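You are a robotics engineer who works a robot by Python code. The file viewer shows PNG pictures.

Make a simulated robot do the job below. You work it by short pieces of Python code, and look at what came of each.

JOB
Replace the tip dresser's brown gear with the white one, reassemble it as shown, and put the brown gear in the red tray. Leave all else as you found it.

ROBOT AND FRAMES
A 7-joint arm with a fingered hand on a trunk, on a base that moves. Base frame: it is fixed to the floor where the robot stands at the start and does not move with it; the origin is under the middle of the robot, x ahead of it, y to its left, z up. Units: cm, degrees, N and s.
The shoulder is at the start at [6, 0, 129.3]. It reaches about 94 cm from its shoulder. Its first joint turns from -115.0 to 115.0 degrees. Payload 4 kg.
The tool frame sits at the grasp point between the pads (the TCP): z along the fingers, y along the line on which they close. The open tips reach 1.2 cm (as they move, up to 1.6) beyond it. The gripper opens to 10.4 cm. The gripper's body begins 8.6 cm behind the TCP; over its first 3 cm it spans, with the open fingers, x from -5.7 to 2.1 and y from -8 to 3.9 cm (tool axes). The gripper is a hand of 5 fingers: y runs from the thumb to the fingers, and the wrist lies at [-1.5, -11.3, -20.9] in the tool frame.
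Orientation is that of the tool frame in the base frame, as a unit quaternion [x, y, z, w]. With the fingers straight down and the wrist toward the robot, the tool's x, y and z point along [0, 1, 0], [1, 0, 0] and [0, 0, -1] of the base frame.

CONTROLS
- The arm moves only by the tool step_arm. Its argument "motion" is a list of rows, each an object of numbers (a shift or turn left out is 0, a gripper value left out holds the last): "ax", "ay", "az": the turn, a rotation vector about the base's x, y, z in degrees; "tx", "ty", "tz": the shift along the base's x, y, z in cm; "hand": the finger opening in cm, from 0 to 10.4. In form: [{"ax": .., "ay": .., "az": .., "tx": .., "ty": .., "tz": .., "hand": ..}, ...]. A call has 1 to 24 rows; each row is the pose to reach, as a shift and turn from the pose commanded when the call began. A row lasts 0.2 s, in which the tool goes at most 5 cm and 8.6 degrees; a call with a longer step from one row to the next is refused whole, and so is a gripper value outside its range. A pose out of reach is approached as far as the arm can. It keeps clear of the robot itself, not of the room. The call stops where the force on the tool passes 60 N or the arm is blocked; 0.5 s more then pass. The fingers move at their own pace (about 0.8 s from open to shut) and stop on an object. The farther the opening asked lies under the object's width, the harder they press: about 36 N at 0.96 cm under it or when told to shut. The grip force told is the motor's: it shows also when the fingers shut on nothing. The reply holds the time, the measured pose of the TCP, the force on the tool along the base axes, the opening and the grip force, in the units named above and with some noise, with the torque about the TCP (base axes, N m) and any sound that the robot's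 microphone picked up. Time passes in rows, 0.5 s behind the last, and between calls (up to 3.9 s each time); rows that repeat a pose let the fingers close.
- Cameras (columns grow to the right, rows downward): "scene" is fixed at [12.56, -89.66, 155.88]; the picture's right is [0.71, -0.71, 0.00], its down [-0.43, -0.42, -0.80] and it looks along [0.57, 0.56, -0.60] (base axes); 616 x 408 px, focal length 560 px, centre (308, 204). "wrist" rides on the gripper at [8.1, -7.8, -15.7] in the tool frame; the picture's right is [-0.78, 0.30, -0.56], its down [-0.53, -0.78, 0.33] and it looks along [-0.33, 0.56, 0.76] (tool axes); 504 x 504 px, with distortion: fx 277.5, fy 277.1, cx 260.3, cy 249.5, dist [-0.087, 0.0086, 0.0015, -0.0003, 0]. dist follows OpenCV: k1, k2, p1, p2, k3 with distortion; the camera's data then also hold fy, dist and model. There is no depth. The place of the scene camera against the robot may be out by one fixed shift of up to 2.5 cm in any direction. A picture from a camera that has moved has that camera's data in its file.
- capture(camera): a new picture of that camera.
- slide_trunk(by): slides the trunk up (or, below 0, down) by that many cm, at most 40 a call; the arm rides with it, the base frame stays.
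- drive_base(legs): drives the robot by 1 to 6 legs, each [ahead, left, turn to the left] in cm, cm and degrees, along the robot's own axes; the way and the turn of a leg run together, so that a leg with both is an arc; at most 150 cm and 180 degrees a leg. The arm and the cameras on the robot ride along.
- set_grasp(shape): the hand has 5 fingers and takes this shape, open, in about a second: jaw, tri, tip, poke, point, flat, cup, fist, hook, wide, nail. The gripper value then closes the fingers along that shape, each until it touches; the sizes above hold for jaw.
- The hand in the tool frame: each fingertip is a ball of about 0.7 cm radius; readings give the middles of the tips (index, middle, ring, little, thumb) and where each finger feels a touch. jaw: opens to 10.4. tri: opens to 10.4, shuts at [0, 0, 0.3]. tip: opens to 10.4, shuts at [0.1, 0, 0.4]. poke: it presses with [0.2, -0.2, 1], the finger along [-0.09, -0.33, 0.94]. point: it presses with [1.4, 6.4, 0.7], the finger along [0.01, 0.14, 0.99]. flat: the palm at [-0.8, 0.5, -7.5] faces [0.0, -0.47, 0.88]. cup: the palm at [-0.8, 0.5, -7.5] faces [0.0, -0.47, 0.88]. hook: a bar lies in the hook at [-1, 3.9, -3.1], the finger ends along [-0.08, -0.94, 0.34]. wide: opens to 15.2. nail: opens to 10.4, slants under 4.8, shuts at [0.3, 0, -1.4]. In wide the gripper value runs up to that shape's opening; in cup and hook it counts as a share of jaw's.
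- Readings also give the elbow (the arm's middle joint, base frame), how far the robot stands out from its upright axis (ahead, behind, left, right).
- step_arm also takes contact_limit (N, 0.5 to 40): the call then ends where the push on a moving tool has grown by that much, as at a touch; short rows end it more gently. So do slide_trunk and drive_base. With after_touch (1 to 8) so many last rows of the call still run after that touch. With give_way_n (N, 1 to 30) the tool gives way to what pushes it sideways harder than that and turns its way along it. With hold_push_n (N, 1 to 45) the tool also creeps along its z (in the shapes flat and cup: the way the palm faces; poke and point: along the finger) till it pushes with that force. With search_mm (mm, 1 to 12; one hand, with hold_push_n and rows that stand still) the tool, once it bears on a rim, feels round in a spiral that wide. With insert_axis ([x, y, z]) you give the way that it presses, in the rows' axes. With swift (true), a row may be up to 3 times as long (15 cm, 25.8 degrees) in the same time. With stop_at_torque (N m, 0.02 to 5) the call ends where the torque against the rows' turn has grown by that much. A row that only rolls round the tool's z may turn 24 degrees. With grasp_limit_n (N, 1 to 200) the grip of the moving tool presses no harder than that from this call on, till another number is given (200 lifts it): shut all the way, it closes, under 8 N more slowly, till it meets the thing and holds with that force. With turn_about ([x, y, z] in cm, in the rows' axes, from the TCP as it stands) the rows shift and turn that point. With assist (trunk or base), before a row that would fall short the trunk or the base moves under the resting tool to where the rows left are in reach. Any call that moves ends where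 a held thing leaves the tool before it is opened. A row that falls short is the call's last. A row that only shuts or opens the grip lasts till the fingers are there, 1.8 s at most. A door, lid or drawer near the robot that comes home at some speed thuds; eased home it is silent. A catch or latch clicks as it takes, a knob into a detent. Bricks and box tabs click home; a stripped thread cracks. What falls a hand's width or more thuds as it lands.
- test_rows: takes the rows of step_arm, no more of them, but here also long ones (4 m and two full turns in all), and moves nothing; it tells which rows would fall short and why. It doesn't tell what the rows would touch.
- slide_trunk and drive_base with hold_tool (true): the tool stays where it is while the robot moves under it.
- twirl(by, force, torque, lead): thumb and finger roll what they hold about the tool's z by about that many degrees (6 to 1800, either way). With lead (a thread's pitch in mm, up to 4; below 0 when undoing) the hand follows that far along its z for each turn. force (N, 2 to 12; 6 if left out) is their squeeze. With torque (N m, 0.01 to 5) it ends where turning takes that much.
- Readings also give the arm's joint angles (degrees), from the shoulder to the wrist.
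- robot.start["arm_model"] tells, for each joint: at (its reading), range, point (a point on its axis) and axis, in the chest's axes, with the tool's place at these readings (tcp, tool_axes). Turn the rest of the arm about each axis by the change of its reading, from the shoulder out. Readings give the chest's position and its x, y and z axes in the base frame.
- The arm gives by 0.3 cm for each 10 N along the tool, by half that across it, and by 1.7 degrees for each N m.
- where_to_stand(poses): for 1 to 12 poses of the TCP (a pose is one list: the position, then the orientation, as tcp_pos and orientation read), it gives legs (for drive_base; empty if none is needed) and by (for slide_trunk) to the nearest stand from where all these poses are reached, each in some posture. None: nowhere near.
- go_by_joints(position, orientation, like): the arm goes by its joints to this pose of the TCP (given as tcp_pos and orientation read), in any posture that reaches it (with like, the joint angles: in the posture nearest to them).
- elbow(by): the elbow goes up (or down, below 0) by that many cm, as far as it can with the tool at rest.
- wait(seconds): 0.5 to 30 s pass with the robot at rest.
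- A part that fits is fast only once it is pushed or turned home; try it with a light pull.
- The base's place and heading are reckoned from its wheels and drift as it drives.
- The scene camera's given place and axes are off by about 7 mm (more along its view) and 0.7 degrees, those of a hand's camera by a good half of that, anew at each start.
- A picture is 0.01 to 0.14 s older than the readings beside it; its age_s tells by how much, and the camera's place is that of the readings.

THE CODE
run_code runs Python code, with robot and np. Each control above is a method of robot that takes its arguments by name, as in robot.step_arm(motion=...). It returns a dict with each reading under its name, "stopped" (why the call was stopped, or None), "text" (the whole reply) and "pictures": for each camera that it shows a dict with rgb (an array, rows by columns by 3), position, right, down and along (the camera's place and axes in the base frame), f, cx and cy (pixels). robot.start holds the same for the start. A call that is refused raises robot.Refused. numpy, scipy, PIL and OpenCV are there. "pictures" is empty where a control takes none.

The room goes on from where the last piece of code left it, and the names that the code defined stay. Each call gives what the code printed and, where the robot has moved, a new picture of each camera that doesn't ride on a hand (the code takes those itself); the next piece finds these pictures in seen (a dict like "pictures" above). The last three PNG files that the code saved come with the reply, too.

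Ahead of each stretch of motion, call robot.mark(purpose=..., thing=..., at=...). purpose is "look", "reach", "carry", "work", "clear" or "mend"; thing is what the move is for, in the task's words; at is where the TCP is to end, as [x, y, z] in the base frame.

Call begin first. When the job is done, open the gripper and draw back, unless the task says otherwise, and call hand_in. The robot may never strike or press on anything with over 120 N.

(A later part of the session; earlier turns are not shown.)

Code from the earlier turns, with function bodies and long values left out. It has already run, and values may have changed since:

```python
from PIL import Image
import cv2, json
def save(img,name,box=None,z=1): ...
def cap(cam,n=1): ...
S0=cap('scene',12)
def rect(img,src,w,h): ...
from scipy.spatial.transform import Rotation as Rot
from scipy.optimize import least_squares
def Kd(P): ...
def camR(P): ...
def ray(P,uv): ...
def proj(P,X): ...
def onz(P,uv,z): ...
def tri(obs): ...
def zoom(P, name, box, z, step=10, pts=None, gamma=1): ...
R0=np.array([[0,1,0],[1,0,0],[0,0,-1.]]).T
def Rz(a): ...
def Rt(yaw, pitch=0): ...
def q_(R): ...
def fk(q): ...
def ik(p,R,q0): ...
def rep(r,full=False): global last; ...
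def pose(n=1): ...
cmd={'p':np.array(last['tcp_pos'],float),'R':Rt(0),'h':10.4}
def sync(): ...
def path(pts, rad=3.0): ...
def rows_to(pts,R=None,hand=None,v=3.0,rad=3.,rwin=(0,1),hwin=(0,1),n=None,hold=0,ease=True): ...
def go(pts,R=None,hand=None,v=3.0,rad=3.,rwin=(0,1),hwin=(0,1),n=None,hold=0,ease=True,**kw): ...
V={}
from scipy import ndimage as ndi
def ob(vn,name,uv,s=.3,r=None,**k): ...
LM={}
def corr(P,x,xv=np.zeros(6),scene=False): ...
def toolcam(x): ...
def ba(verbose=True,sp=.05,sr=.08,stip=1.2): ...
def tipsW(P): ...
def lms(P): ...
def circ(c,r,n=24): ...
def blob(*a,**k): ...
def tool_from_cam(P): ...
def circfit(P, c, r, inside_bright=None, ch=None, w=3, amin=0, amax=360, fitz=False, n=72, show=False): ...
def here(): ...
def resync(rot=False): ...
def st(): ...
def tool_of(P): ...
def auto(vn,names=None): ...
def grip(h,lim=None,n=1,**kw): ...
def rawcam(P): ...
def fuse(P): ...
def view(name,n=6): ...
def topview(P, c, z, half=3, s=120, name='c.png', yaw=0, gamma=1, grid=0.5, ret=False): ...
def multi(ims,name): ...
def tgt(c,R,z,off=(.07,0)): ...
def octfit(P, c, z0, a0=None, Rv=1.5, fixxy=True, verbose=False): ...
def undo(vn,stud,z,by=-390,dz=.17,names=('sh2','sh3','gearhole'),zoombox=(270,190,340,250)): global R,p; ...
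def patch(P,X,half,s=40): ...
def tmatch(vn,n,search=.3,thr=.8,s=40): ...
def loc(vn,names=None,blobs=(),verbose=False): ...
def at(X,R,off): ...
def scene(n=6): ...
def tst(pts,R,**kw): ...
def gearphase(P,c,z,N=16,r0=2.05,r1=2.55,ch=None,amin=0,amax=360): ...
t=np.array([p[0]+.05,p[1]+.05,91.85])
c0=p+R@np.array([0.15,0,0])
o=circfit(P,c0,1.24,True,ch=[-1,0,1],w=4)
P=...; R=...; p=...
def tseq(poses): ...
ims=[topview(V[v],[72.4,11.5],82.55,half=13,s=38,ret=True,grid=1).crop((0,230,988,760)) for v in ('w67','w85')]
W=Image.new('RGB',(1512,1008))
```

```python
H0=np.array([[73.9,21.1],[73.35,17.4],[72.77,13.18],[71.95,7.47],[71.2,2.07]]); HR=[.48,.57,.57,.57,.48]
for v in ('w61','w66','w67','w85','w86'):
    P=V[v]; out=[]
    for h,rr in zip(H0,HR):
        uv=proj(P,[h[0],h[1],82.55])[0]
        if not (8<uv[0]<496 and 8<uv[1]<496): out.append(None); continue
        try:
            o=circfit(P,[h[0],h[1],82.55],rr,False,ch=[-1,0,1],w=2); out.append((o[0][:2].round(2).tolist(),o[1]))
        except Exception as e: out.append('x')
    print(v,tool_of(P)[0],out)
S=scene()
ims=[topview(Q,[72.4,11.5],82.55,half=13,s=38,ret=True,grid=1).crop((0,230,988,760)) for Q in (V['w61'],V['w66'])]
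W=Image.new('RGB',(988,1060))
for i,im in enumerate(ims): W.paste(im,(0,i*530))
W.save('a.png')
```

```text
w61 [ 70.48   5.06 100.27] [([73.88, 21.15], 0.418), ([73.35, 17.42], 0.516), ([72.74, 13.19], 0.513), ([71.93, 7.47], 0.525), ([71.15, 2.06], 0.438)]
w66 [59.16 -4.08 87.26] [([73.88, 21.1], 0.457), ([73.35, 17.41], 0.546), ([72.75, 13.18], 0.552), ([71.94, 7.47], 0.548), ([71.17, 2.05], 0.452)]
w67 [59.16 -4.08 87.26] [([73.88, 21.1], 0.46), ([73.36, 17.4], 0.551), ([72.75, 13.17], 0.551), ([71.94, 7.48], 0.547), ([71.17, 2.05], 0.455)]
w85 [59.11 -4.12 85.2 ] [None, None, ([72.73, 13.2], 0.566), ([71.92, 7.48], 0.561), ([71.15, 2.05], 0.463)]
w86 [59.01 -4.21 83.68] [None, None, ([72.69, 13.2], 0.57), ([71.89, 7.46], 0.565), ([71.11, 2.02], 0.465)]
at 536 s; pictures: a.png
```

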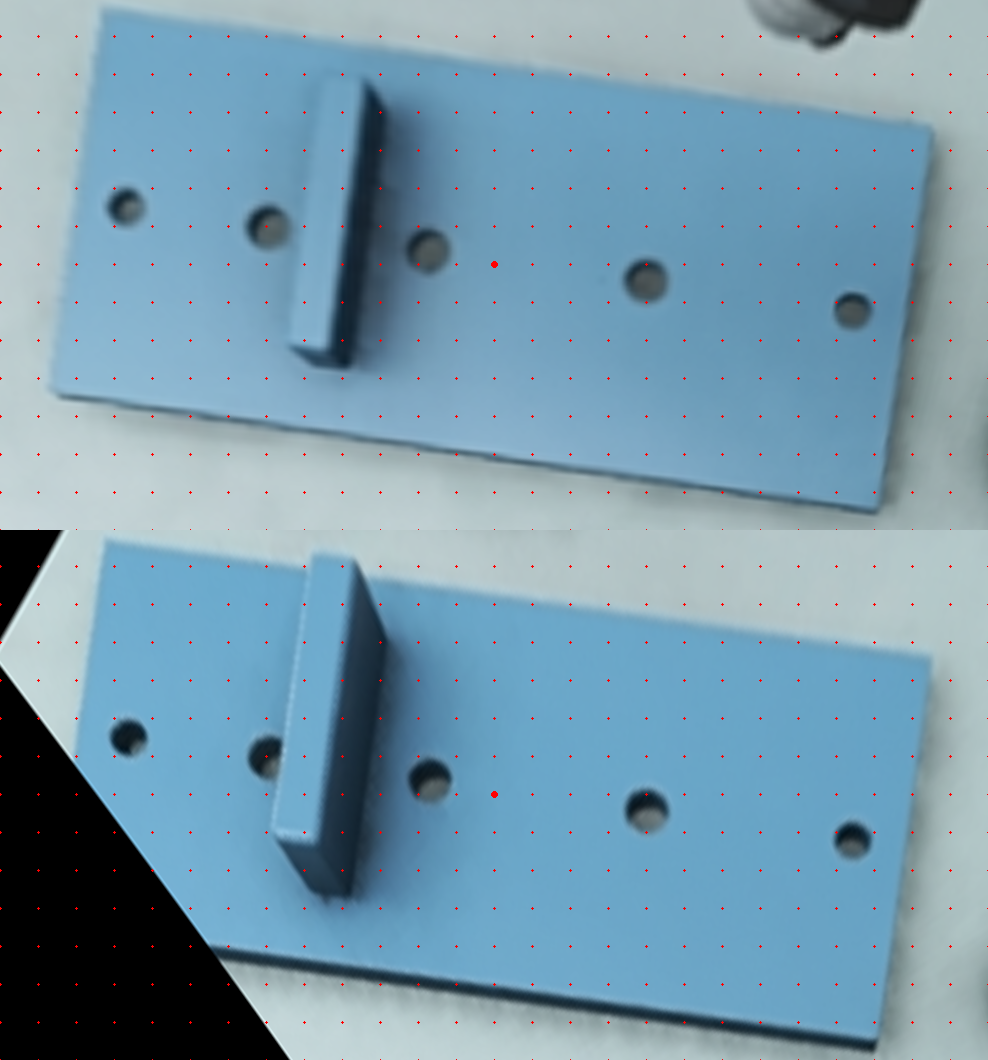

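```python
HV=np.array([5.875,2.135,-2.135,-7.895,-13.375]); HR=[.46,.555,.555,.555,.46]
def covmodel():
    X=[];N=[];T=[]
    def seg(a,b,n,tag,st=.25):
        a=np.array(a);b=np.array(b);k=int(np.linalg.norm(b-a)/st)
        for s in np.linspace(0.02,.98,k): X.append([*(a+s*(b-a)),0]);N.append([*n,0]);T.append(tag)
    seg((-5.06,-14.73),(-5.06,7.23),(-1,0),'near');seg((5.06,-14.73),(5.06,7.23),(1,0),'far')
    seg((-5.06,7.23),(5.06,7.23),(0,1),'L');seg((-5.06,-14.73),(5.06,-14.73),(0,-1),'R')
    for i,(v,r_) in enumerate(zip(HV,HR)):
        for a in np.radians(np.arange(0,360,15)): X.append([r_*np.cos(a),v+r_*np.sin(a),0]);N.append([-np.cos(a),-np.sin(a),0]);T.append('h%d'%i)
    return np.array(X),np.array(N),np.array(T)
CX,CN,CT=covmodel()
HANDM=np.zeros((504,504),np.uint8)
cv2.fillPoly(HANDM,[np.array([(238,285),(250,255),(272,228),(330,195),(360,200),(504,325),(504,504),(440,504),(415,430),(385,380),(350,360),(290,385),(262,368),(238,345),(234,320)])],1)
def covR(x): return Rot.from_euler('zxy',[0,x[4],x[5]],degrees=True).as_matrix()
def covT(x): return Rz(x[3])@Rot.from_euler('xy',[x[4],x[5]],degrees=True).as_matrix(),np.array(x[:3])
def covedges(P,x,w,wrist=True,skip=()):
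    Rc,c=covT(x); X=CX@Rc.T+c; u=proj(P,X); n=proj(P,X+.02*CN@Rc.T)-u; n/=np.linalg.norm(n,axis=1)[:,None]
    Hh,Ww=P['rgb'].shape[:2]; ok=(u[:,0]>w+2)&(u[:,0]<Ww-w-3)&(u[:,1]>w+2)&(u[:,1]<Hh-w-3)&~np.isin(CT,list(skip))
    if wrist: ok&=HANDM[np.clip(u[:,1],0,503).astype(int),np.clip(u[:,0],0,503).astype(int)]==0
    img=P['fl']@np.array([-1,-.2,1.4]); t=np.arange(-w,w+.01,.1); G=u[:,None]+t[None,:,None]*n[:,None]
    pr=ndi.map_coordinates(img,[G[...,1],G[...,0]],order=3,mode='nearest'); g=-np.gradient(pr,axis=1)*10
    k=g.argmax(1); ok&=(k>0)&(k<len(t)-1)&(g.max(1)>6)
    e=G[np.arange(len(u)),k]
    return np.where(ok)[0],e[ok],n[ok]
def covfit(Ps,x0,ws=(8,4,2,1.5),prior=(3,3,3,20,20,20),skip=((),()),show=None):
    x=np.array(x0,float)
    for w in ws:
        E=[covedges(P,x,w if P['rgb'].shape[0]==504 else max(1.2,w/3),P['rgb'].shape[0]==504,sk) for P,sk in zip(Ps,skip)]
        def f(y):
            Rc,c=covT(y)
            return np.concatenate([((proj(P,CX[i]@Rc.T+c)-e)*n).sum(1)/.3 for P,(i,e,n) in zip(Ps,E)]+[(y-x0)/np.array(prior)])
        r=least_squares(f,x,loss='cauchy',f_scale=max(1,w/2)); x=r.x
    sd=np.sqrt(np.diag(np.linalg.inv(r.jac.T@r.jac)))
    Rc,c=covT(x); hl=(np.array([[0,HV[0],0],[0,HV[4],0]])@Rc.T+c)
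    print('   cover',x.round(2),'sd',sd.round(2),'n',[len(e[0]) for e in E],'res',np.median(np.abs(r.fun[:-6])).round(2),'\n     holeL',hl[0],'holeR',hl[1])
    return x
def covdraw(P,x,name,box,z):
    Rc,c=covT(x); zoom(P,name,box,z,step=0,pts=proj(P,(CX@Rc.T+c)[::2]))
XB=np.array([73.05,15.295,82.55,-8.11,0,0])
for v in ('w61','w67','w60','w59'): print(v); covfit([V[v]],XB)
XS=np.array([65.345,-21.19,92.68,-6.31,0,0])
for v in ('w52','w53','w54','w55'): print(v,tool_of(V[v])[0]); covfit([V[v]],XS)
print('S0'); covfit([S0],XS)
print('S'); covfit([S],XB)
print('w56'); x=covfit([V['w56']],[65.3,-21.2,96.7,-6.3,8,0],ws=(16,10,6,3,1.5)); covdraw(V['w56'],x,'a.png',(0,150,400,504),2.8); print(Rot.from_matrix(tool_of(V['w56'])[1]@R0.T).as_rotvec(degrees=True))
print('w57'); x=covfit([V['w57']],[72.9,15.2,84.2,-8,2,0],ws=(16,10,6,3,1.5)); covdraw(V['w57'],x,'b.png',(0,150,400,504),2.8); print(Rot.from_matrix(tool_of(V['w57'])[1]@R0.T).as_rotvec(degrees=True))
```

```text
w61
   cover [73.   15.28 82.68 -8.17 -0.1  -0.13] sd [0.01 0.   0.02 0.05 0.14 0.17] n [374] res 0.34 
     holeL [73.84 21.09 82.67] holeR [71.1   2.04 82.71]
w67
   cover [72.99 15.28 82.58 -8.26 -0.21 -0.33] sd [0.01 0.   0.01 0.05 0.06 0.09] n [327] res 0.35 
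     holeL [73.84 21.1  82.56] holeR [71.07  2.05 82.63]
w60
   cover [72.89 15.13 82.71 -8.34 -0.63  0.37] sd [0.01 0.01 0.01 0.04 0.2  0.26] n [163] res 0.29 
     holeL [73.74 20.94 82.64] holeR [70.95  1.9  82.85]
w59
   cover [72.95 15.13 82.68 -8.2  -0.29  0.19] sd [0.01 0.01 0.01 0.03 0.15 0.2 ] n [166] res 0.29 
     holeL [73.78 20.95 82.65] holeR [71.04  1.89 82.75]
w52 [ 65.33 -21.19  94.07]
   cover [ 65.34 -21.19  92.68  -6.14   0.19   0.1 ] sd [0.01 0.01 0.02 0.04 0.18 0.28] n [148] res 0.28 
     holeL [ 65.97 -15.35  92.7 ] holeR [ 63.91 -34.49  92.63]
w53 [ 65.35 -21.3   95.12]
   cover [ 65.23 -21.2   94.17  -5.79   5.55   1.7 ] sd [0.01 0.01 0.03 0.05 0.35 0.42] n [122] res 0.39 
     holeL [ 65.84 -15.38  94.74] holeR [ 63.85 -34.44  92.88]
w54 [ 65.36 -21.17  95.1 ]
   cover [ 65.34 -21.2   93.64  -6.19   3.08   0.49] sd [0.01 0.01 0.01 0.03 0.18 0.22] n [153] res 0.34 
     holeL [ 65.98 -15.37  93.96] holeR [ 63.9  -34.48  92.93]
w55 [ 65.3  -21.08  95.17]
   cover [ 65.32 -21.18  93.62  -6.18  -3.31   0.01] sd [0.01 0.02 0.03 0.07 0.25 0.36] n [147] res 0.52 
     holeL [ 65.95 -15.35  93.28] holeR [ 63.88 -34.46  94.39]
S0
   cover [ 65.13 -21.58  92.92  -6.48  -0.6   -0.26] sd [0.07 0.09 0.09 0.07 0.11 0.24] n [277] res 0.49 
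     holeL [ 65.79 -15.74  92.86] holeR [ 63.62 -34.86  93.06]
S
   cover [72.64 14.62 82.91 -8.17 -0.36 -0.14] sd [0.13 0.23 0.16 0.07 0.14 0.37] n [251] res 0.28 
     holeL [73.48 20.44 82.87] holeR [70.74  1.38 82.99]
w56
   cover [ 65.38 -21.3   96.65  -9.17  -4.81  -0.92] sd [0.01 0.01 0.01 0.05 0.2  0.24] n [155] res 0.56 
     holeL [ 66.32 -15.52  96.16] holeR [ 63.24 -34.45  97.77]
[-7.66  8.81 83.77]
w57
   cover [72.82 15.05 84.15 -0.82 -3.11  1.16] sd [0.01 0.01 0.01 0.05 0.17 0.18] n [175] res 0.37 
     holeL [72.9  20.91 83.83] holeR [72.64  1.69 84.88]
[-6.8   7.32 83.91]
at 536 s; pictures: a.png, b.png
```

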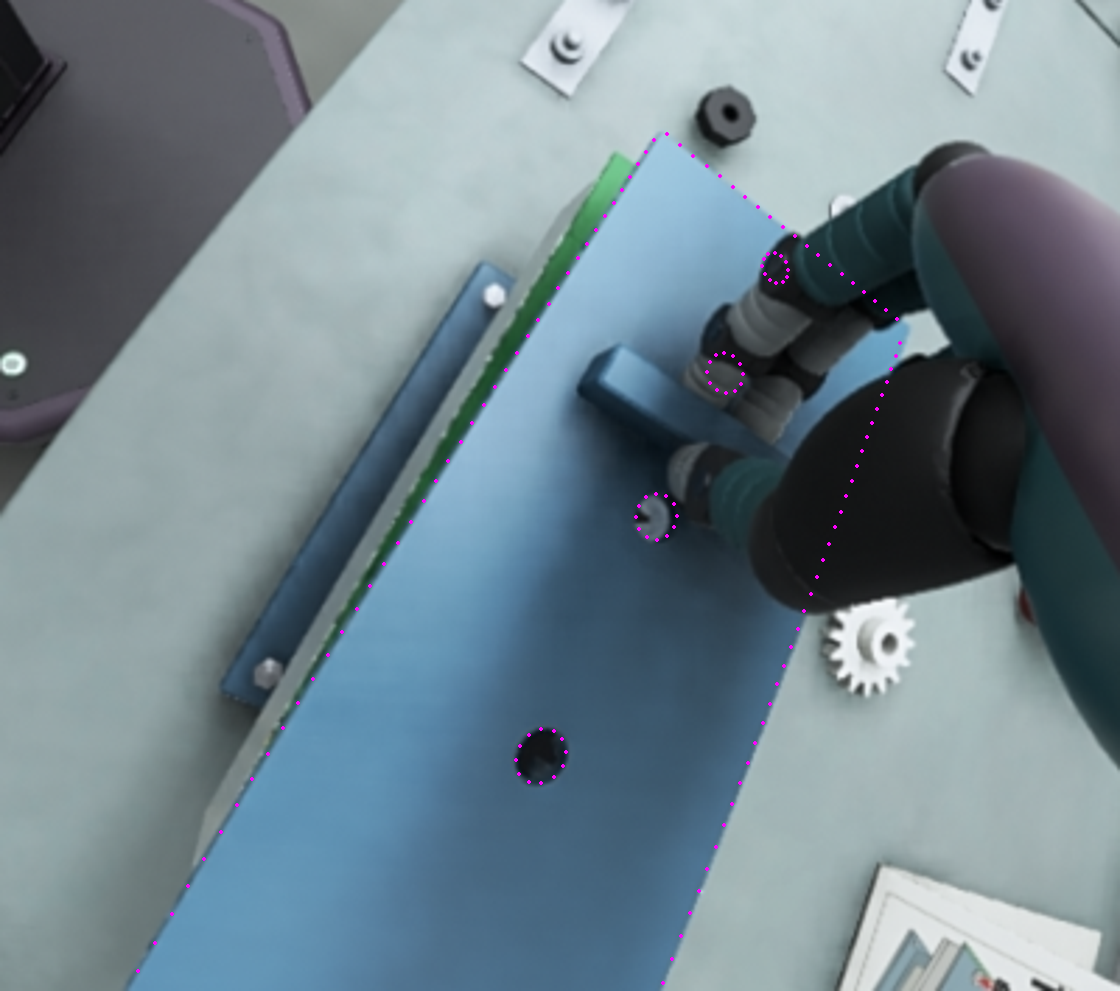

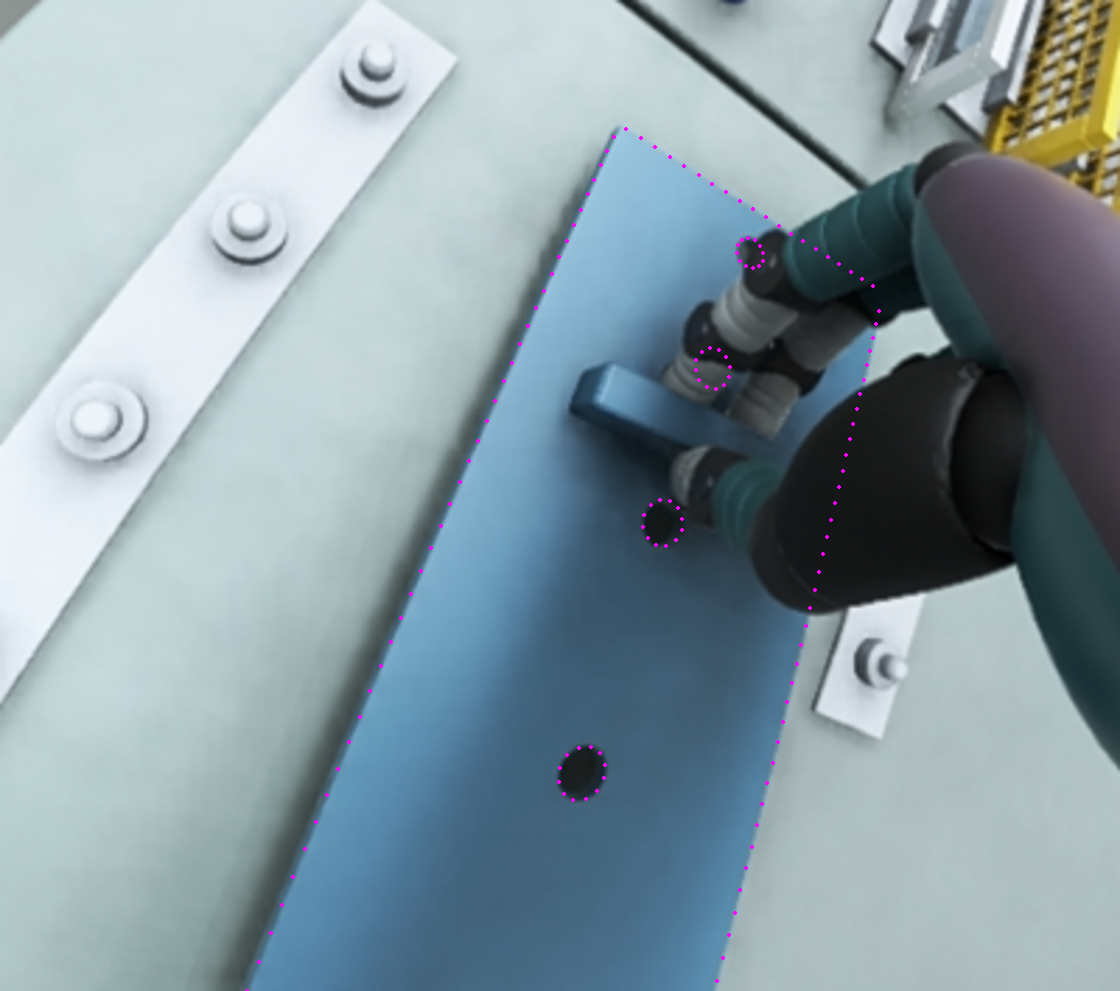

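```python
robot.mark(purpose='clear',thing='blue spacer',at=[65.5,-21,99.5])
cmd['p']=tool_of(V['w91'])[0].copy()
r=go([[65.05,-23.42,96],[65.5,-21,99.5]],v=2.2,rad=2)
Rc=Rt(81.8); t=np.array([72.93,15.2,86.6])
robot.mark(purpose='reach',thing='cover',at=[72.93,15.2,84.0])
rep(robot.set_grasp(shape='tri'))
pts=[[69,-5,99],[t[0],t[1],92],t]
rows,_,_=rows_to(pts,Rc,v=3.2,rad=5,rwin=(0,.85)); tt=robot.test_rows(motion=rows)['text'].split('\n')[0]; print(len(rows),tt)
if tt.startswith('every'):
    r=go(pts,Rc,v=3.2,rad=5,rwin=(0,.85),hand=2.3,hwin=(.2,1))
    print(r['fingertips'],r['elbow'])
    P=view('w92'); p,R=tool_of(P); print(p)
    x=covfit([P],XB); covdraw(P,x,'a.png',(0,150,400,504),2.8)
```

```text
t 537.5 pos [65.37, -20.98, 99.61] rot [ -0.41  -0.08 -12.02] F [0.5, -0.3, -0.1] T [-0.01, 0.01, 0.02] op 3.37 gf 0.2 stop None ["joints allow a turn about the tool's z of: [100.0, -330.0]"]
   err [-0.13  0.02  0.11] [-0.41 -0.04 -0.02] q [75.8, 63.9, 56.0, 132.7, -144.4, 41.9, 100.0]
t 538.4 pos [65.39, -20.95, 99.62] rot [ -0.24  -0.08 -11.93] F [-0.5, -1.1, -0.8] T [-0.01, 0.02, 0.01] op 9.72 gf 0.1 stop None []
20 every row is in reach
t 543.7 pos [72.97, 15.18, 86.79] rot [-0.09 -0.44 81.85] F [-0.8, 0.8, -0.1] T [-0.02, 0.02, 0.02] op 2.25 gf 0.0 stop None ["joints allow a turn about the tool's z of: [110.0, -280.0]"]
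   err [ 0.04 -0.02  0.19] [ 0.2  -0.36  0.05] q [5.0, 75.3, 28.0, 89.6, -135.6, -13.9, 56.0]
[[0.89, 1.8, 0.44], [-0.92, 1.82, 0.4], [-2.41, -0.67, -5.46], [-3.65, -0.86, -6.14], [-0.01, -2.02, 0.29]] [63.23, -12.03, 137.47]
[73.06 15.17 86.75]
   cover [73.06 15.13 82.78 -8.2  -0.05 -0.39] sd [0.01 0.01 0.01 0.03 0.15 0.22] n [209] res 0.33 
     holeL [73.9  20.95 82.78] holeR [71.15  1.9  82.79]
at 544 s; pictures: scene, a.png
```

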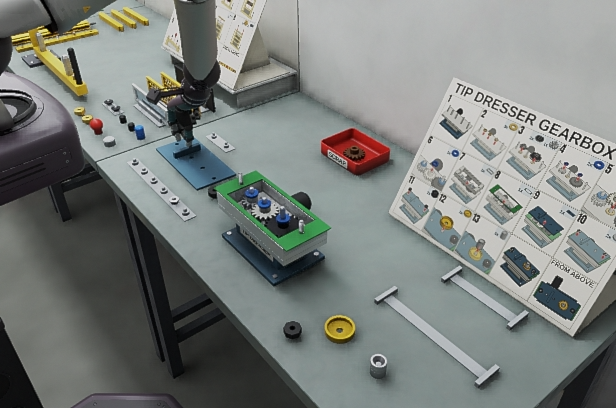

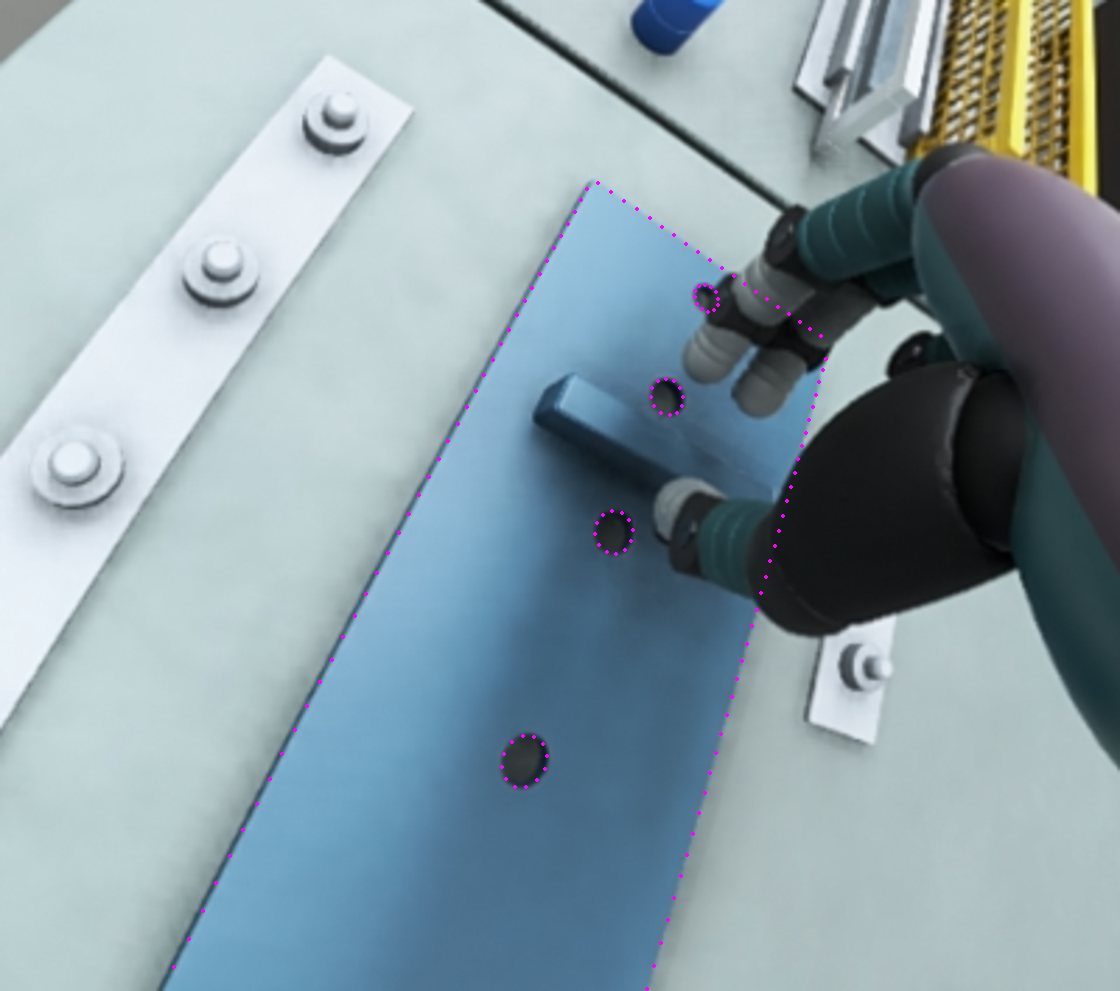

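```python
cmd['p']=p.copy()
t=np.array([x[0]-.02,x[1],x[2]+1.39])
r=go(t,v=.9,contact_limit=4)
P=view('w93'); p,R=tool_of(P); x=covfit([P],x); print(p,x[:3]-p)
if abs(p[2]-x[2]-1.39)<.2 and np.hypot(*(x[:2]-p[:2]))<.3:
    r=grip(0,45)
    print(r['fingertips'])
    P=view('w94'); p,R=tool_of(P); x=covfit([P],x); print(p,x[:3]-p)
covdraw(P,x,'a.png',(150,180,350,440),4)
```

```text
t 545.4 pos [72.93, 15.15, 84.1] rot [-0.09 -0.44 81.85] F [0.0, 1.0, -0.2] T [-0.02, 0.02, -0.02] op 2.25 gf 0.0 stop None ["joints allow a turn about the tool's z of: [70.0, -280.0]"]
   err [-0.11  0.02 -0.07] [ 0.2  -0.36  0.05] q [5.2, 79.5, 28.1, 86.8, -135.3, -13.3, 53.5]
   cover [72.95 15.11 82.78 -8.27 -0.44  0.05] sd [0.01 0.01 0.01 0.04 0.18 0.26] n [163] res 0.33 
     holeL [73.79 20.92 82.73] holeR [71.02  1.87 82.88]
[73.   15.08 84.12] [-0.05  0.02 -1.34]
t 546.7 pos [72.91, 15.18, 84.04] rot [-0.09 -0.44 81.85] F [1.2, 0.0, 0.2] T [0.04, 0.0, 0.04] op 0.7 gf 36.2 stop None ['mean force: [-0.13, 0.31, 0.38]', 'touch: [[0.61, 0.63, 0.3], [-0.92, 0.63, 0.33], -, -, [-0.11, -0.58, 0.11]]', "joints allow a turn about the tool's z of: [70.0, -280.0]"]
   tips [[0.63, 1.19, 0.24], [-0.16, -1.06, 0.2]]
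[[0.63, 1.19, 0.24], [-0.99, 0.97, 0.4], [-2.43, -0.75, -5.73], [-3.63, -0.78, -6.36], [-0.16, -1.06, 0.2]]
   cover [73.03 15.18 82.76 -9.44 -0.23 -0.07] sd [0.01 0.01 0.01 0.04 0.19 0.26] n [161] res 0.33 
     holeL [73.99 20.98 82.74] holeR [70.84  1.99 82.81]
[72.95 15.14 84.03] [ 0.08  0.04 -1.27]
at 547 s; pictures: scene, a.png
```

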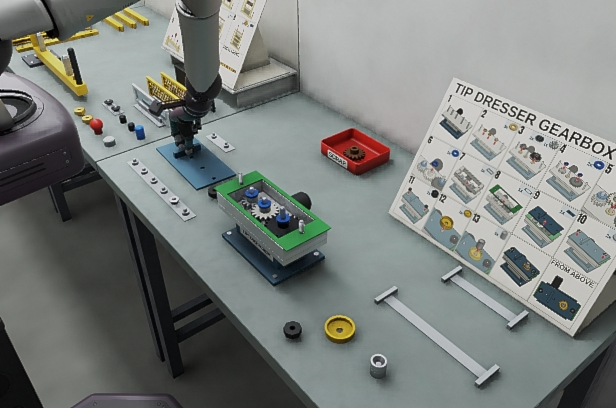

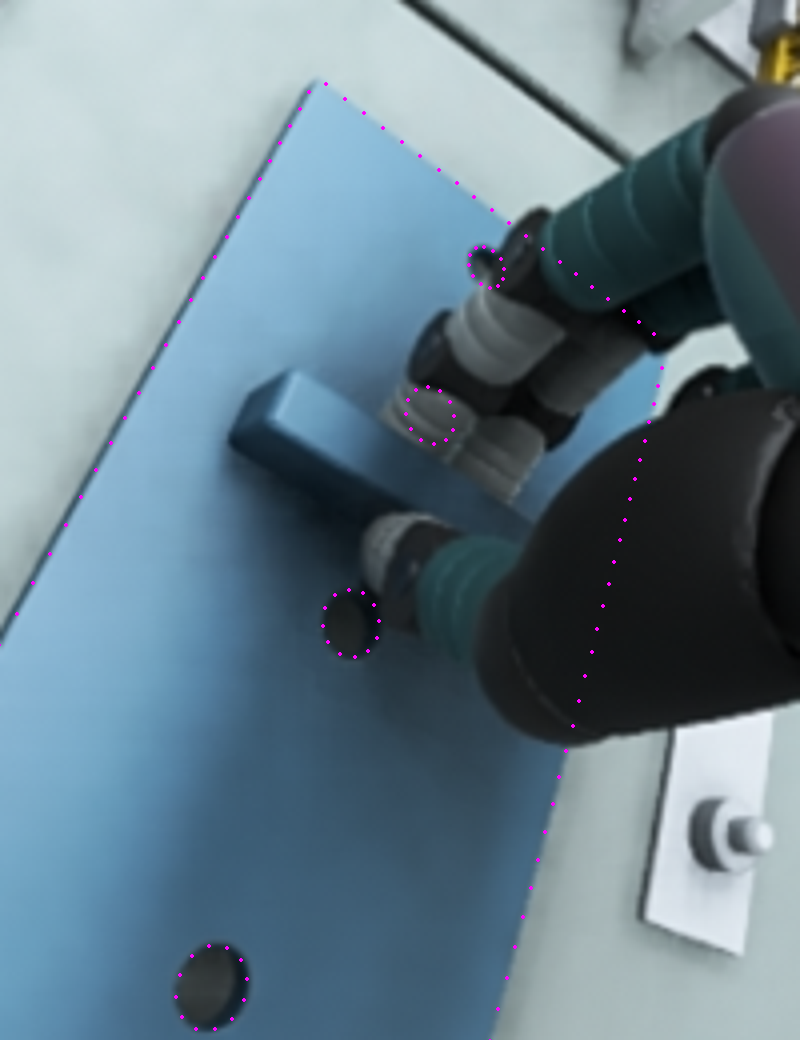

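```python
cmd['p']=p.copy()
robot.mark(purpose='carry',thing='cover',at=[65.33,-21.19,94.07])
Rl=Rt(83,-6)
r=go([[p[0],p[1],85.2],[p[0],p[1],88]],Rl,n=9,rad=.5,rwin=(0,.3))
print(r['fingertips'])
P=view('w95'); p,R=tool_of(P); x=covfit([P],[*(p+[.05,0,-1.3]),-8.3,0,0],ws=(16,10,6,3,1.5)); print(p,x[:3]-p)
covdraw(P,x,'a.png',(0,150,400,504),2.5)
```

```text
t 549.0 pos [73.0, 15.05, 88.06] rot [-4.43  4.79 83.03] F [0.6, 1.2, -4.2] T [0.13, -0.03, -0.02] op 0.48 gf 36.3 stop None ['touch: [[0.64, 0.74, 0.36], [-0.78, 0.5, 0.48], -, -, [0.04, -0.54, 0.21]]', "joints allow a turn about the tool's z of: [180.0, -290.0]"]
   err [ 0.05 -0.09  0.06] [ 0.02 -0.13  0.12] q [-4.6, 69.1, 18.9, 89.4, -136.2, -17.4, 65.4]
[[0.63, 1.19, 0.24], [-1.0, 0.85, 0.3], [-2.63, -0.42, -6.45], [-3.72, -0.55, -7.13], [0.17, -1.15, 0.31]]
   cover [ 73.02  15.03  86.84 -16.61   0.32  -1.67] sd [0.01 0.01 0.02 0.03 0.15 0.14] n [165] res 0.72 
     holeL [74.69 20.66 86.87] holeR [69.19  2.21 86.76]
[73.04 15.09 88.06] [-0.02 -0.06 -1.22]
at 549 s; pictures: scene, a.png
```

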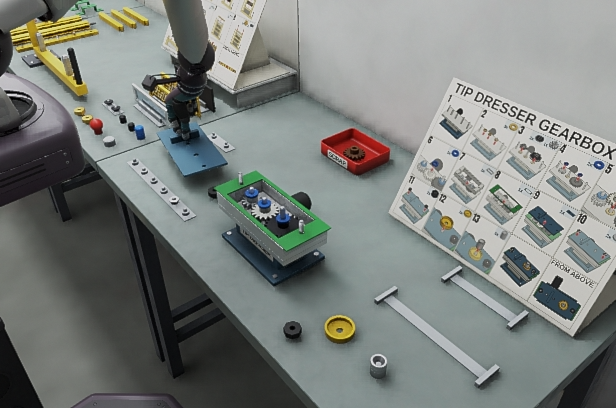

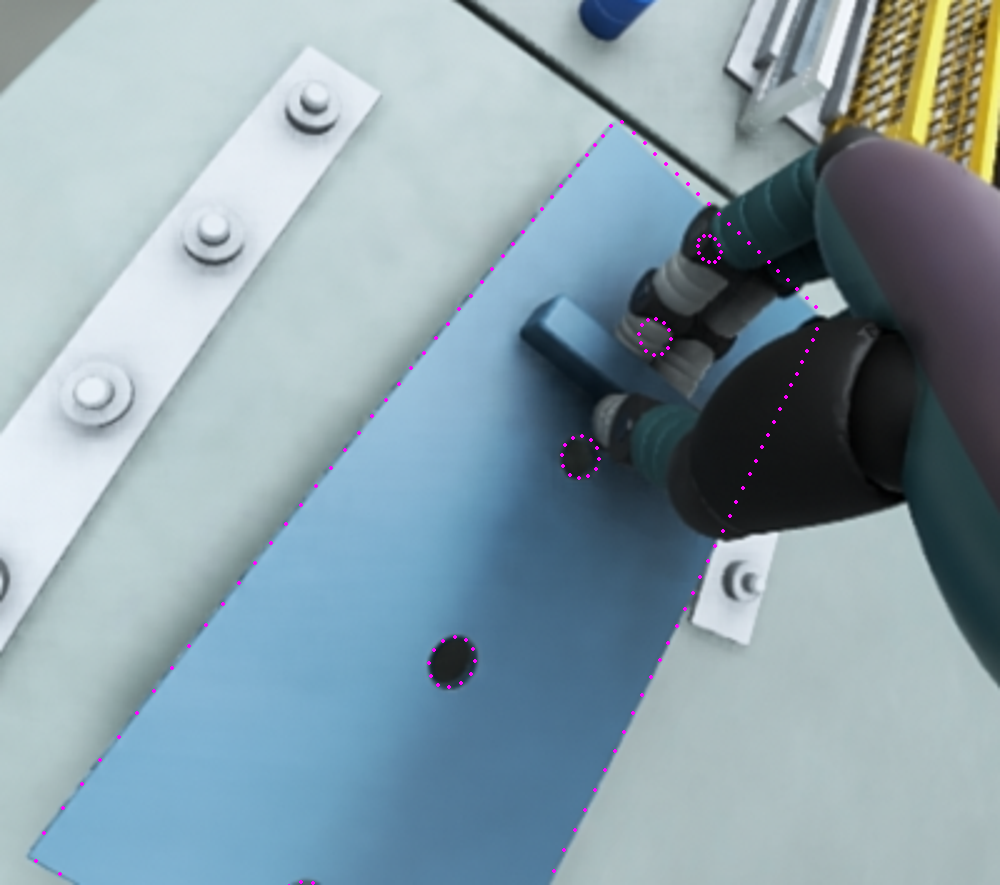

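```python
for i in range(3):
    P=view('w96',3); p,R=tool_of(P); x2=covfit([P],x,ws=(16,10,6,3,1.5)); print(p)
r=robot.capture(camera='wrist'); print({k:v for k,v in r.items() if k not in('pictures',)})
covdraw(P,x2,'a.png',(150,180,350,440),4)
```

```text
cover [ 73.02  15.03  86.83 -16.6    0.26  -1.62] sd [0.01 0.01 0.03 0.03 0.15 0.14] n [165] res 0.63 
     holeL [74.69 20.66 86.85] holeR [69.2   2.21 86.77]
[73.04 15.09 88.06]
   cover [ 73.02  15.03  86.83 -16.6    0.26  -1.65] sd [0.01 0.01 0.02 0.03 0.14 0.13] n [165] res 0.59 
     holeL [74.69 20.66 86.85] holeR [69.2   2.21 86.77]
[73.04 15.09 88.06]
   cover [ 73.02  15.04  86.84 -16.6    0.29  -1.63] sd [0.   0.01 0.02 0.03 0.14 0.13] n [167] res 0.63 
     holeL [74.69 20.67 86.87] holeR [69.2   2.22 86.77]
[73.04 15.09 88.06]
{'stopped': None, 'text': 'taken', 'taken': ''}
at 549 s; pictures: a.png
```

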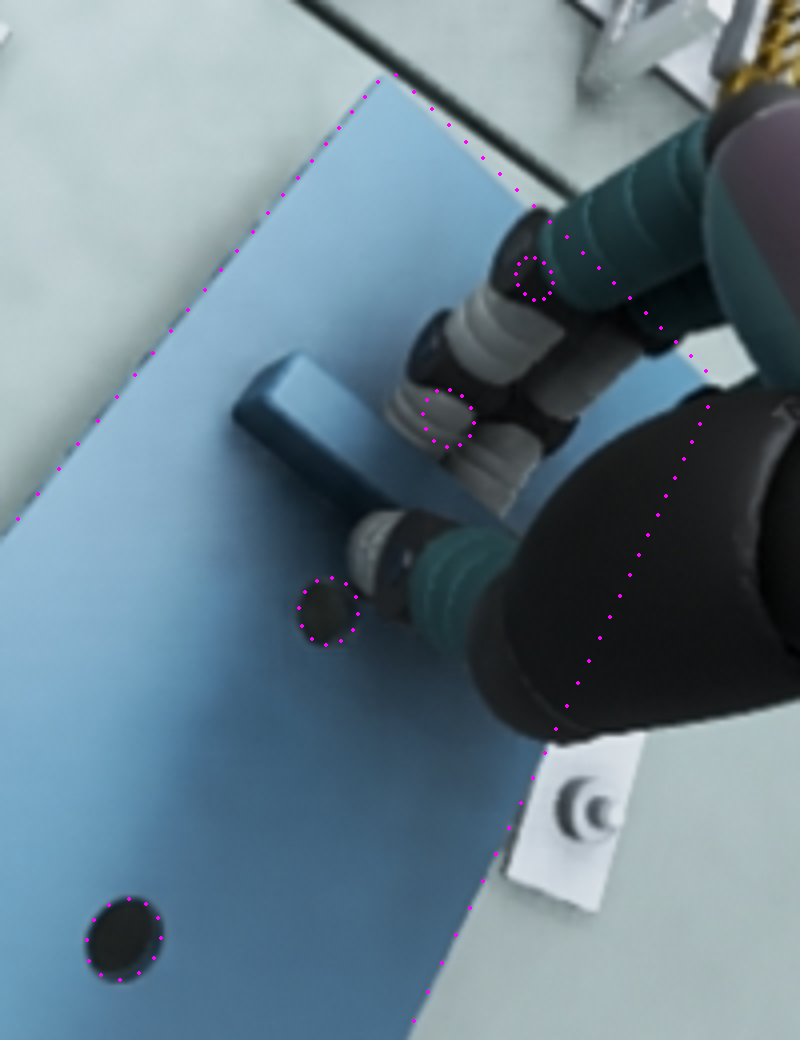

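```python
best=None
for dz,tx in ((0,0),(-.1,1.5),(-.2,3),(0,2)):
    y=covfit([V['w96']],x2+[0,0,dz,0,tx,1.6],ws=(8,5,3,1.5))
x=y; covdraw(V['w96'],x,'b.png',(0,150,400,504),2.5)
S=scene(); xs=covfit([S],x,ws=(8,5,3,3)); covdraw(S,x,'a.png',(150,110,250,200),10)
```

```text
cover [ 73.01  15.04  86.85 -16.6    0.32  -1.6 ] sd [0.   0.01 0.02 0.03 0.13 0.13] n [167] res 0.62 
     holeL [74.69 20.67 86.88] holeR [69.2   2.22 86.78]
   cover [ 73.01  15.04  86.85 -16.6    0.31  -1.61] sd [0.   0.01 0.02 0.03 0.13 0.13] n [167] res 0.59 
     holeL [74.69 20.67 86.88] holeR [69.2   2.22 86.78]
   cover [ 73.02  15.04  86.84 -16.6    0.3   -1.61] sd [0.   0.01 0.02 0.03 0.14 0.14] n [167] res 0.61 
     holeL [74.69 20.67 86.88] holeR [69.2   2.22 86.77]
   cover [ 73.01  15.04  86.85 -16.6    0.31  -1.57] sd [0.   0.01 0.02 0.03 0.13 0.13] n [167] res 0.61 
     holeL [74.69 20.67 86.88] holeR [69.2   2.22 86.78]
   cover [ 74.04  17.22  85.19 -16.26   0.34  -1.66] sd [0.08 0.14 0.09 0.07 0.09 0.24] n [315] res 0.57 
     holeL [75.68 22.86 85.23] holeR [70.3   4.37 85.11]
at 549 s; pictures: b.png, a.png
```

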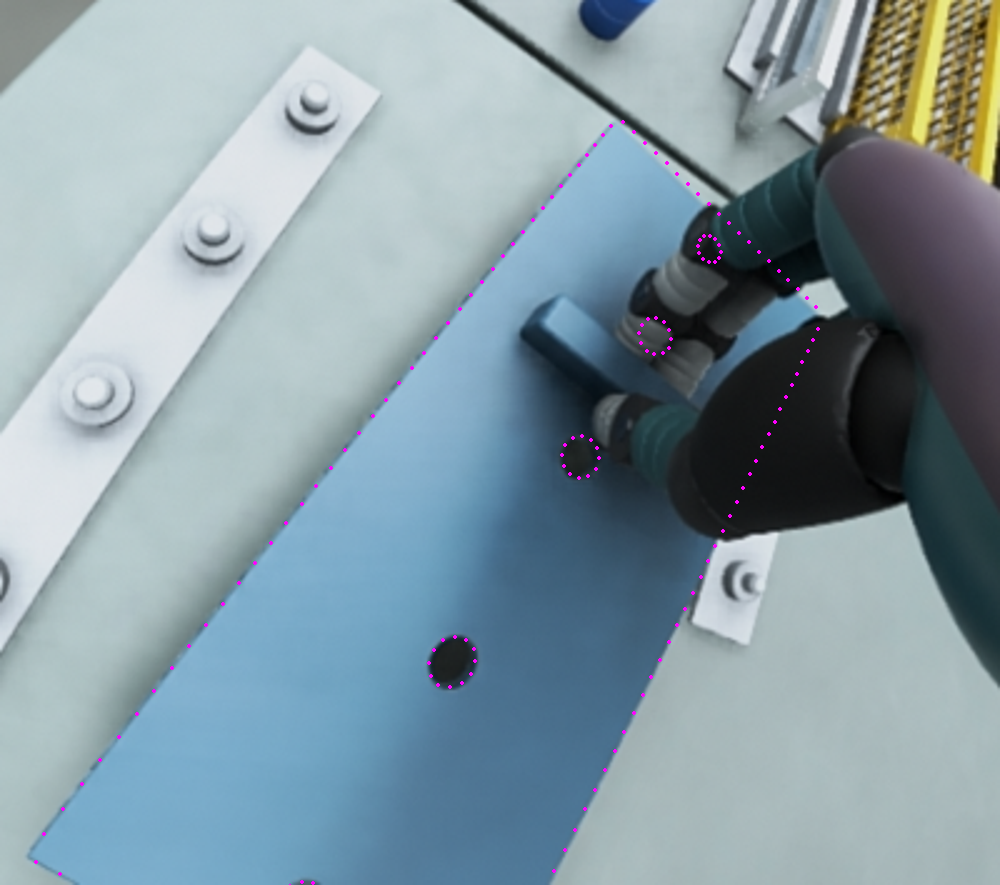

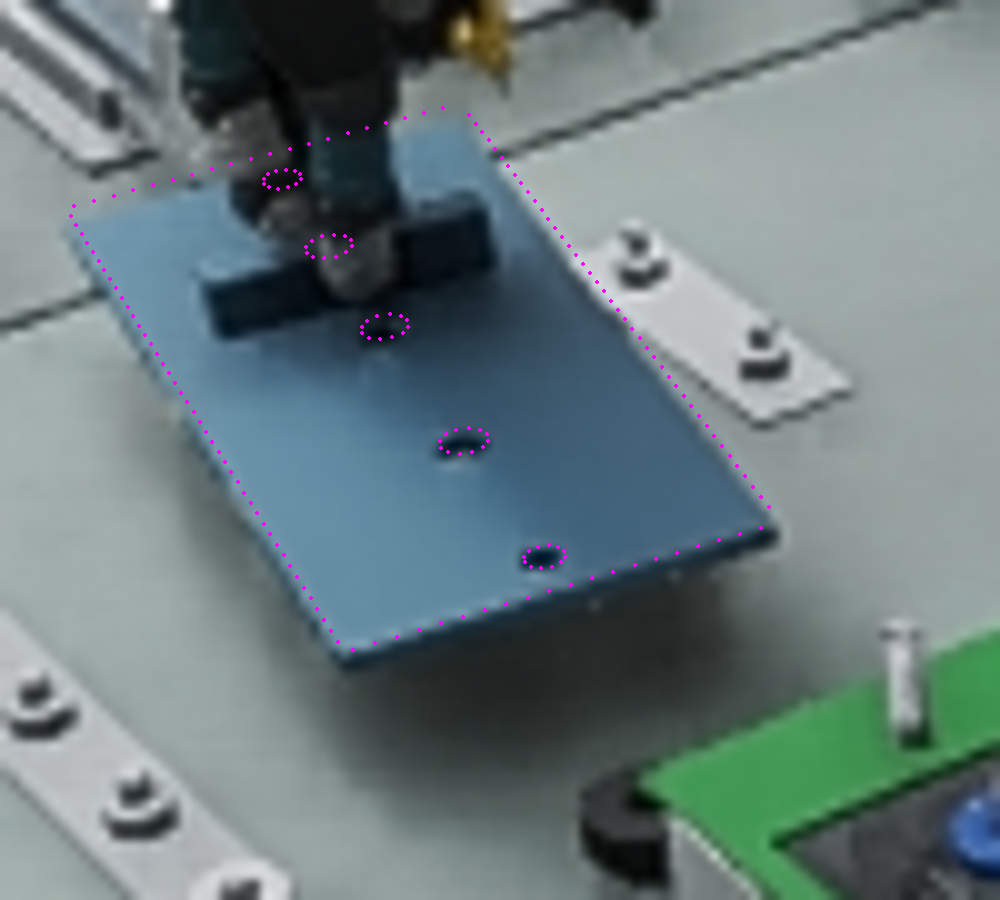

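```python
def covres(P,x,w=5):
    i,e,n=covedges(P,x,w,P['rgb'].shape[0]==504); Rc,c=covT(x); d=((e-proj(P,CX[i]@Rc.T+c))*n).sum(1)
    for t in dict.fromkeys(CT[i]): 
        dd=d[CT[i]==t]; print('    ',t,len(dd),np.round(dd[::max(1,len(dd)//10)],1))
covres(V['w96'],x)
print('seated'); xs=covfit([V['w52']],XS); covres(V['w52'],xs)
for tx in (2,4):
    y=covfit([V['w96'],S],x+[0,0,-.1,0,tx,1],ws=(8,6,5,4,3,1.5))
covres(V['w96'],y)
```

```text
near 87 [-0.2  0.5  0.6  0.5  0.8 -0.1  0.1  0.1 -0.1  0.   0. ]
     far 32 [ 0.2  0.2  0.1 -0.1 -0.1  1.3 -0.8 -1.  -1.1  2.1  0.2]
     L 14 [-0.5  0.   0.2  0.6  1.1  1.4  1.9  2.4  2.7  3.2  3.5  3.8  4.1  4.5]
     R 1 [-0.3]
     h2 16 [ 1.5  1.2  0.1  0.  -0.1 -0.2 -0.4 -0.3 -0.5 -0.5 -0.7 -0.6 -0.5 -0.7 -0.5  0.1]
     h3 24 [-0.6 -0.6 -0.5 -0.3 -0.3  0.2  0.2  0.1  0.1 -0.4 -0.8 -0.7]
seated
   cover [ 65.34 -21.19  92.68  -6.14   0.19   0.1 ] sd [0.01 0.01 0.02 0.04 0.18 0.28] n [148] res 0.28 
     holeL [ 65.97 -15.35  92.7 ] holeR [ 63.91 -34.49  92.63]
     near 79 [-0.1 -0.  -0.   0.1 -0.  -0.  -0.  -0.   0.1 -0.  -0.  -0.2]
     far 28 [ 0.   0.2  0.   0.   0.4  0.1 -0.1  0.2  0.   2.3 -0.4 -0.2  0.   1.8]
     L 19 [ 0.1 -0.1  0.1  0.1  0.1 -0.  -0.1  2.4 -0.   0.1 -0.   0.1 -0.  -0.1  0.1 -0.  -0.1 -0.   0.2]
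     h2 9 [-0.3 -0.1  0.4  0.1  0.  -0.2 -0.4 -0.7 -0.8]
     h3 15 [ 0.4 -0.5 -2.2 -1.4 -1.1 -1.1 -1.1 -0.3 -0.1 -0.1 -0.1  0.1 -0.6 -0.2 -0.6]
   cover [ 73.04  15.02  86.69 -16.67  -0.05  -2.46] sd [0.01 0.01 0.02 0.03 0.08 0.16] n [172, 290] res 1.23 
     holeL [74.72 20.65 86.68] holeR [69.2   2.21 86.7 ]
   cover [ 73.    15.01  86.86 -16.57   0.64  -1.88] sd [0.   0.01 0.02 0.03 0.08 0.12] n [167, 258] res 1.06 
     holeL [74.68 20.64 86.93] holeR [69.19  2.19 86.71]
     near 87 [-0.2  0.4  0.3  0.3  0.6 -0.2  0.   0.  -0.1 -0.1  0. ]
     far 32 [ 0.2  0.3  0.1 -0.  -0.2  0.9 -0.9 -1.1 -1.2  2.1  0.1]
     L 14 [-0.4  0.   0.3  0.7  1.2  1.4  1.9  2.4  2.7  3.2  3.5  3.8  4.1  4.4]
     R 1 [-0.1]
     h2 16 [ 1.2  0.5 -0.3 -0.1  0.1 -0.2 -0.2 -0.1 -0.1 -0.1 -0.3 -0.1 -0.1 -0.2 -0.5  0.3]
     h3 24 [-0.6 -1.  -1.  -0.9 -0.7  0.1  0.3  0.5  0.7  0.2 -0.4 -0.8]
at 549 s; pictures: none, as the robot has not moved
```

```python
def covfit(Ps,x0,ws=(8,8,5,3,2,1.5),prior=(3,3,3,20,20,20),skip=((),()),quiet=False):
    x=np.array(x0,float); x0=x.copy()
    for w in ws:
        E=[covedges(P,x,w if P['rgb'].shape[0]==504 else max(1.2,w/3),P['rgb'].shape[0]==504,sk) for P,sk in zip(Ps,skip)]
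        def f(y):
            Rc,c=covT(y)
            return np.concatenate([((proj(P,CX[i]@Rc.T+c)-e)*n).sum(1)/.3 for P,(i,e,n) in zip(Ps,E)]+[(y-x0)/np.array(prior)])
        r=least_squares(f,x,loss='soft_l1' if w>3 else 'cauchy',f_scale=w*1.5 if w>3 else max(1,w/2)); x=r.x
    Rc,c=covT(x); hl=(np.array([[0,HV[0],0],[0,HV[4],0]])@Rc.T+c)
    if not quiet: print('   cover',x.round(2),'n',[len(e[0]) for e in E],'res',np.median(np.abs(r.fun[:-6])).round(2),'\n     holeL',hl[0],'holeR',hl[1])
    return x
for ry in (-6,-3,0,3,6):
    y=covfit([V['w96']],x+[0,0,0,0,0,ry])
covres(V['w96'],y)
ys=covfit([S],x,prior=(.15,.15,.15,20,20,20),ws=(10,10,8,6,4,3)); covdraw(S,ys,'a.png',(150,110,250,200),10)
print(V['w96'].keys())
c=robot.capture(camera='wrist')['pictures']['wrist']; print({k:v for k,v in c.items() if k!='rgb'})
```

```text
cover [ 73.02  15.03  86.81 -16.62   0.13  -1.67] n [167] res 0.69 
     holeL [74.7  20.66 86.82] holeR [69.2   2.22 86.78]
   cover [ 73.02  15.03  86.82 -16.61   0.19  -1.67] n [166] res 0.68 
     holeL [74.7  20.66 86.84] holeR [69.2   2.22 86.78]
   cover [ 73.02  15.03  86.82 -16.61   0.17  -1.66] n [166] res 0.68 
     holeL [74.7  20.66 86.84] holeR [69.2   2.22 86.78]
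   cover [ 73.02  15.03  86.81 -16.62   0.15  -1.7 ] n [167] res 0.69 
     holeL [74.7  20.66 86.83] holeR [69.2   2.22 86.78]
   cover [ 73.02  15.03  86.82 -16.61   0.19  -1.66] n [166] res 0.67 
     holeL [74.7  20.66 86.84] holeR [69.2   2.22 86.78]
     near 87 [-0.2  0.4  0.6  0.5  0.8 -0.1  0.1  0.  -0.1  0.   0. ]
     far 32 [ 0.2  0.2  0.1 -0.1 -0.1  1.3 -0.7 -0.9 -1.   2.2  0.3]
     L 14 [-0.1  0.4  0.6  1.   1.5  1.8  2.3  2.8  3.1  3.5  3.8  4.2  4.5  4.8]
     R 1 [-0.3]
     h2 16 [ 1.5  1.   0.   0.1  0.  -0.1 -0.3 -0.2 -0.4 -0.4 -0.6 -0.5 -0.5 -0.6 -0.6  0.1]
     h3 24 [-0.6 -0.6 -0.6 -0.3 -0.3  0.2  0.2  0.2  0.2 -0.4 -0.8 -0.8]
   cover [ 73.89  16.96  85.36 -16.28   0.3   -1.57] n [314] res 0.62 
     holeL [75.53 22.6  85.39] holeR [70.14  4.12 85.29]
dict_keys(['position', 'right', 'down', 'along', 'f', 'cx', 'cy', 'fy', 'dist', 'model', 'age_s', 'rgb', 'fl', 'sd', 'tcp', 'Rtcp', 'tips', 'op', 'nom', 'raw'])
{'position': array([ 64.22,  10.07, 104.49]), 'right': array([0.81, 0.25, 0.53]), 'down': array([ 0.43, -0.87, -0.25]), 'along': array([ 0.39,  0.43, -0.81]), 'f': 277.5, 'cx': 260.3, 'cy': 249.5, 'fy': 277.1, 'dist': array([-0.09,  0.01,  0.  , -0.  ,  0.  ]), 'model': 'radial', 'age_s': 0.036}
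at 549 s; pictures: a.png
```

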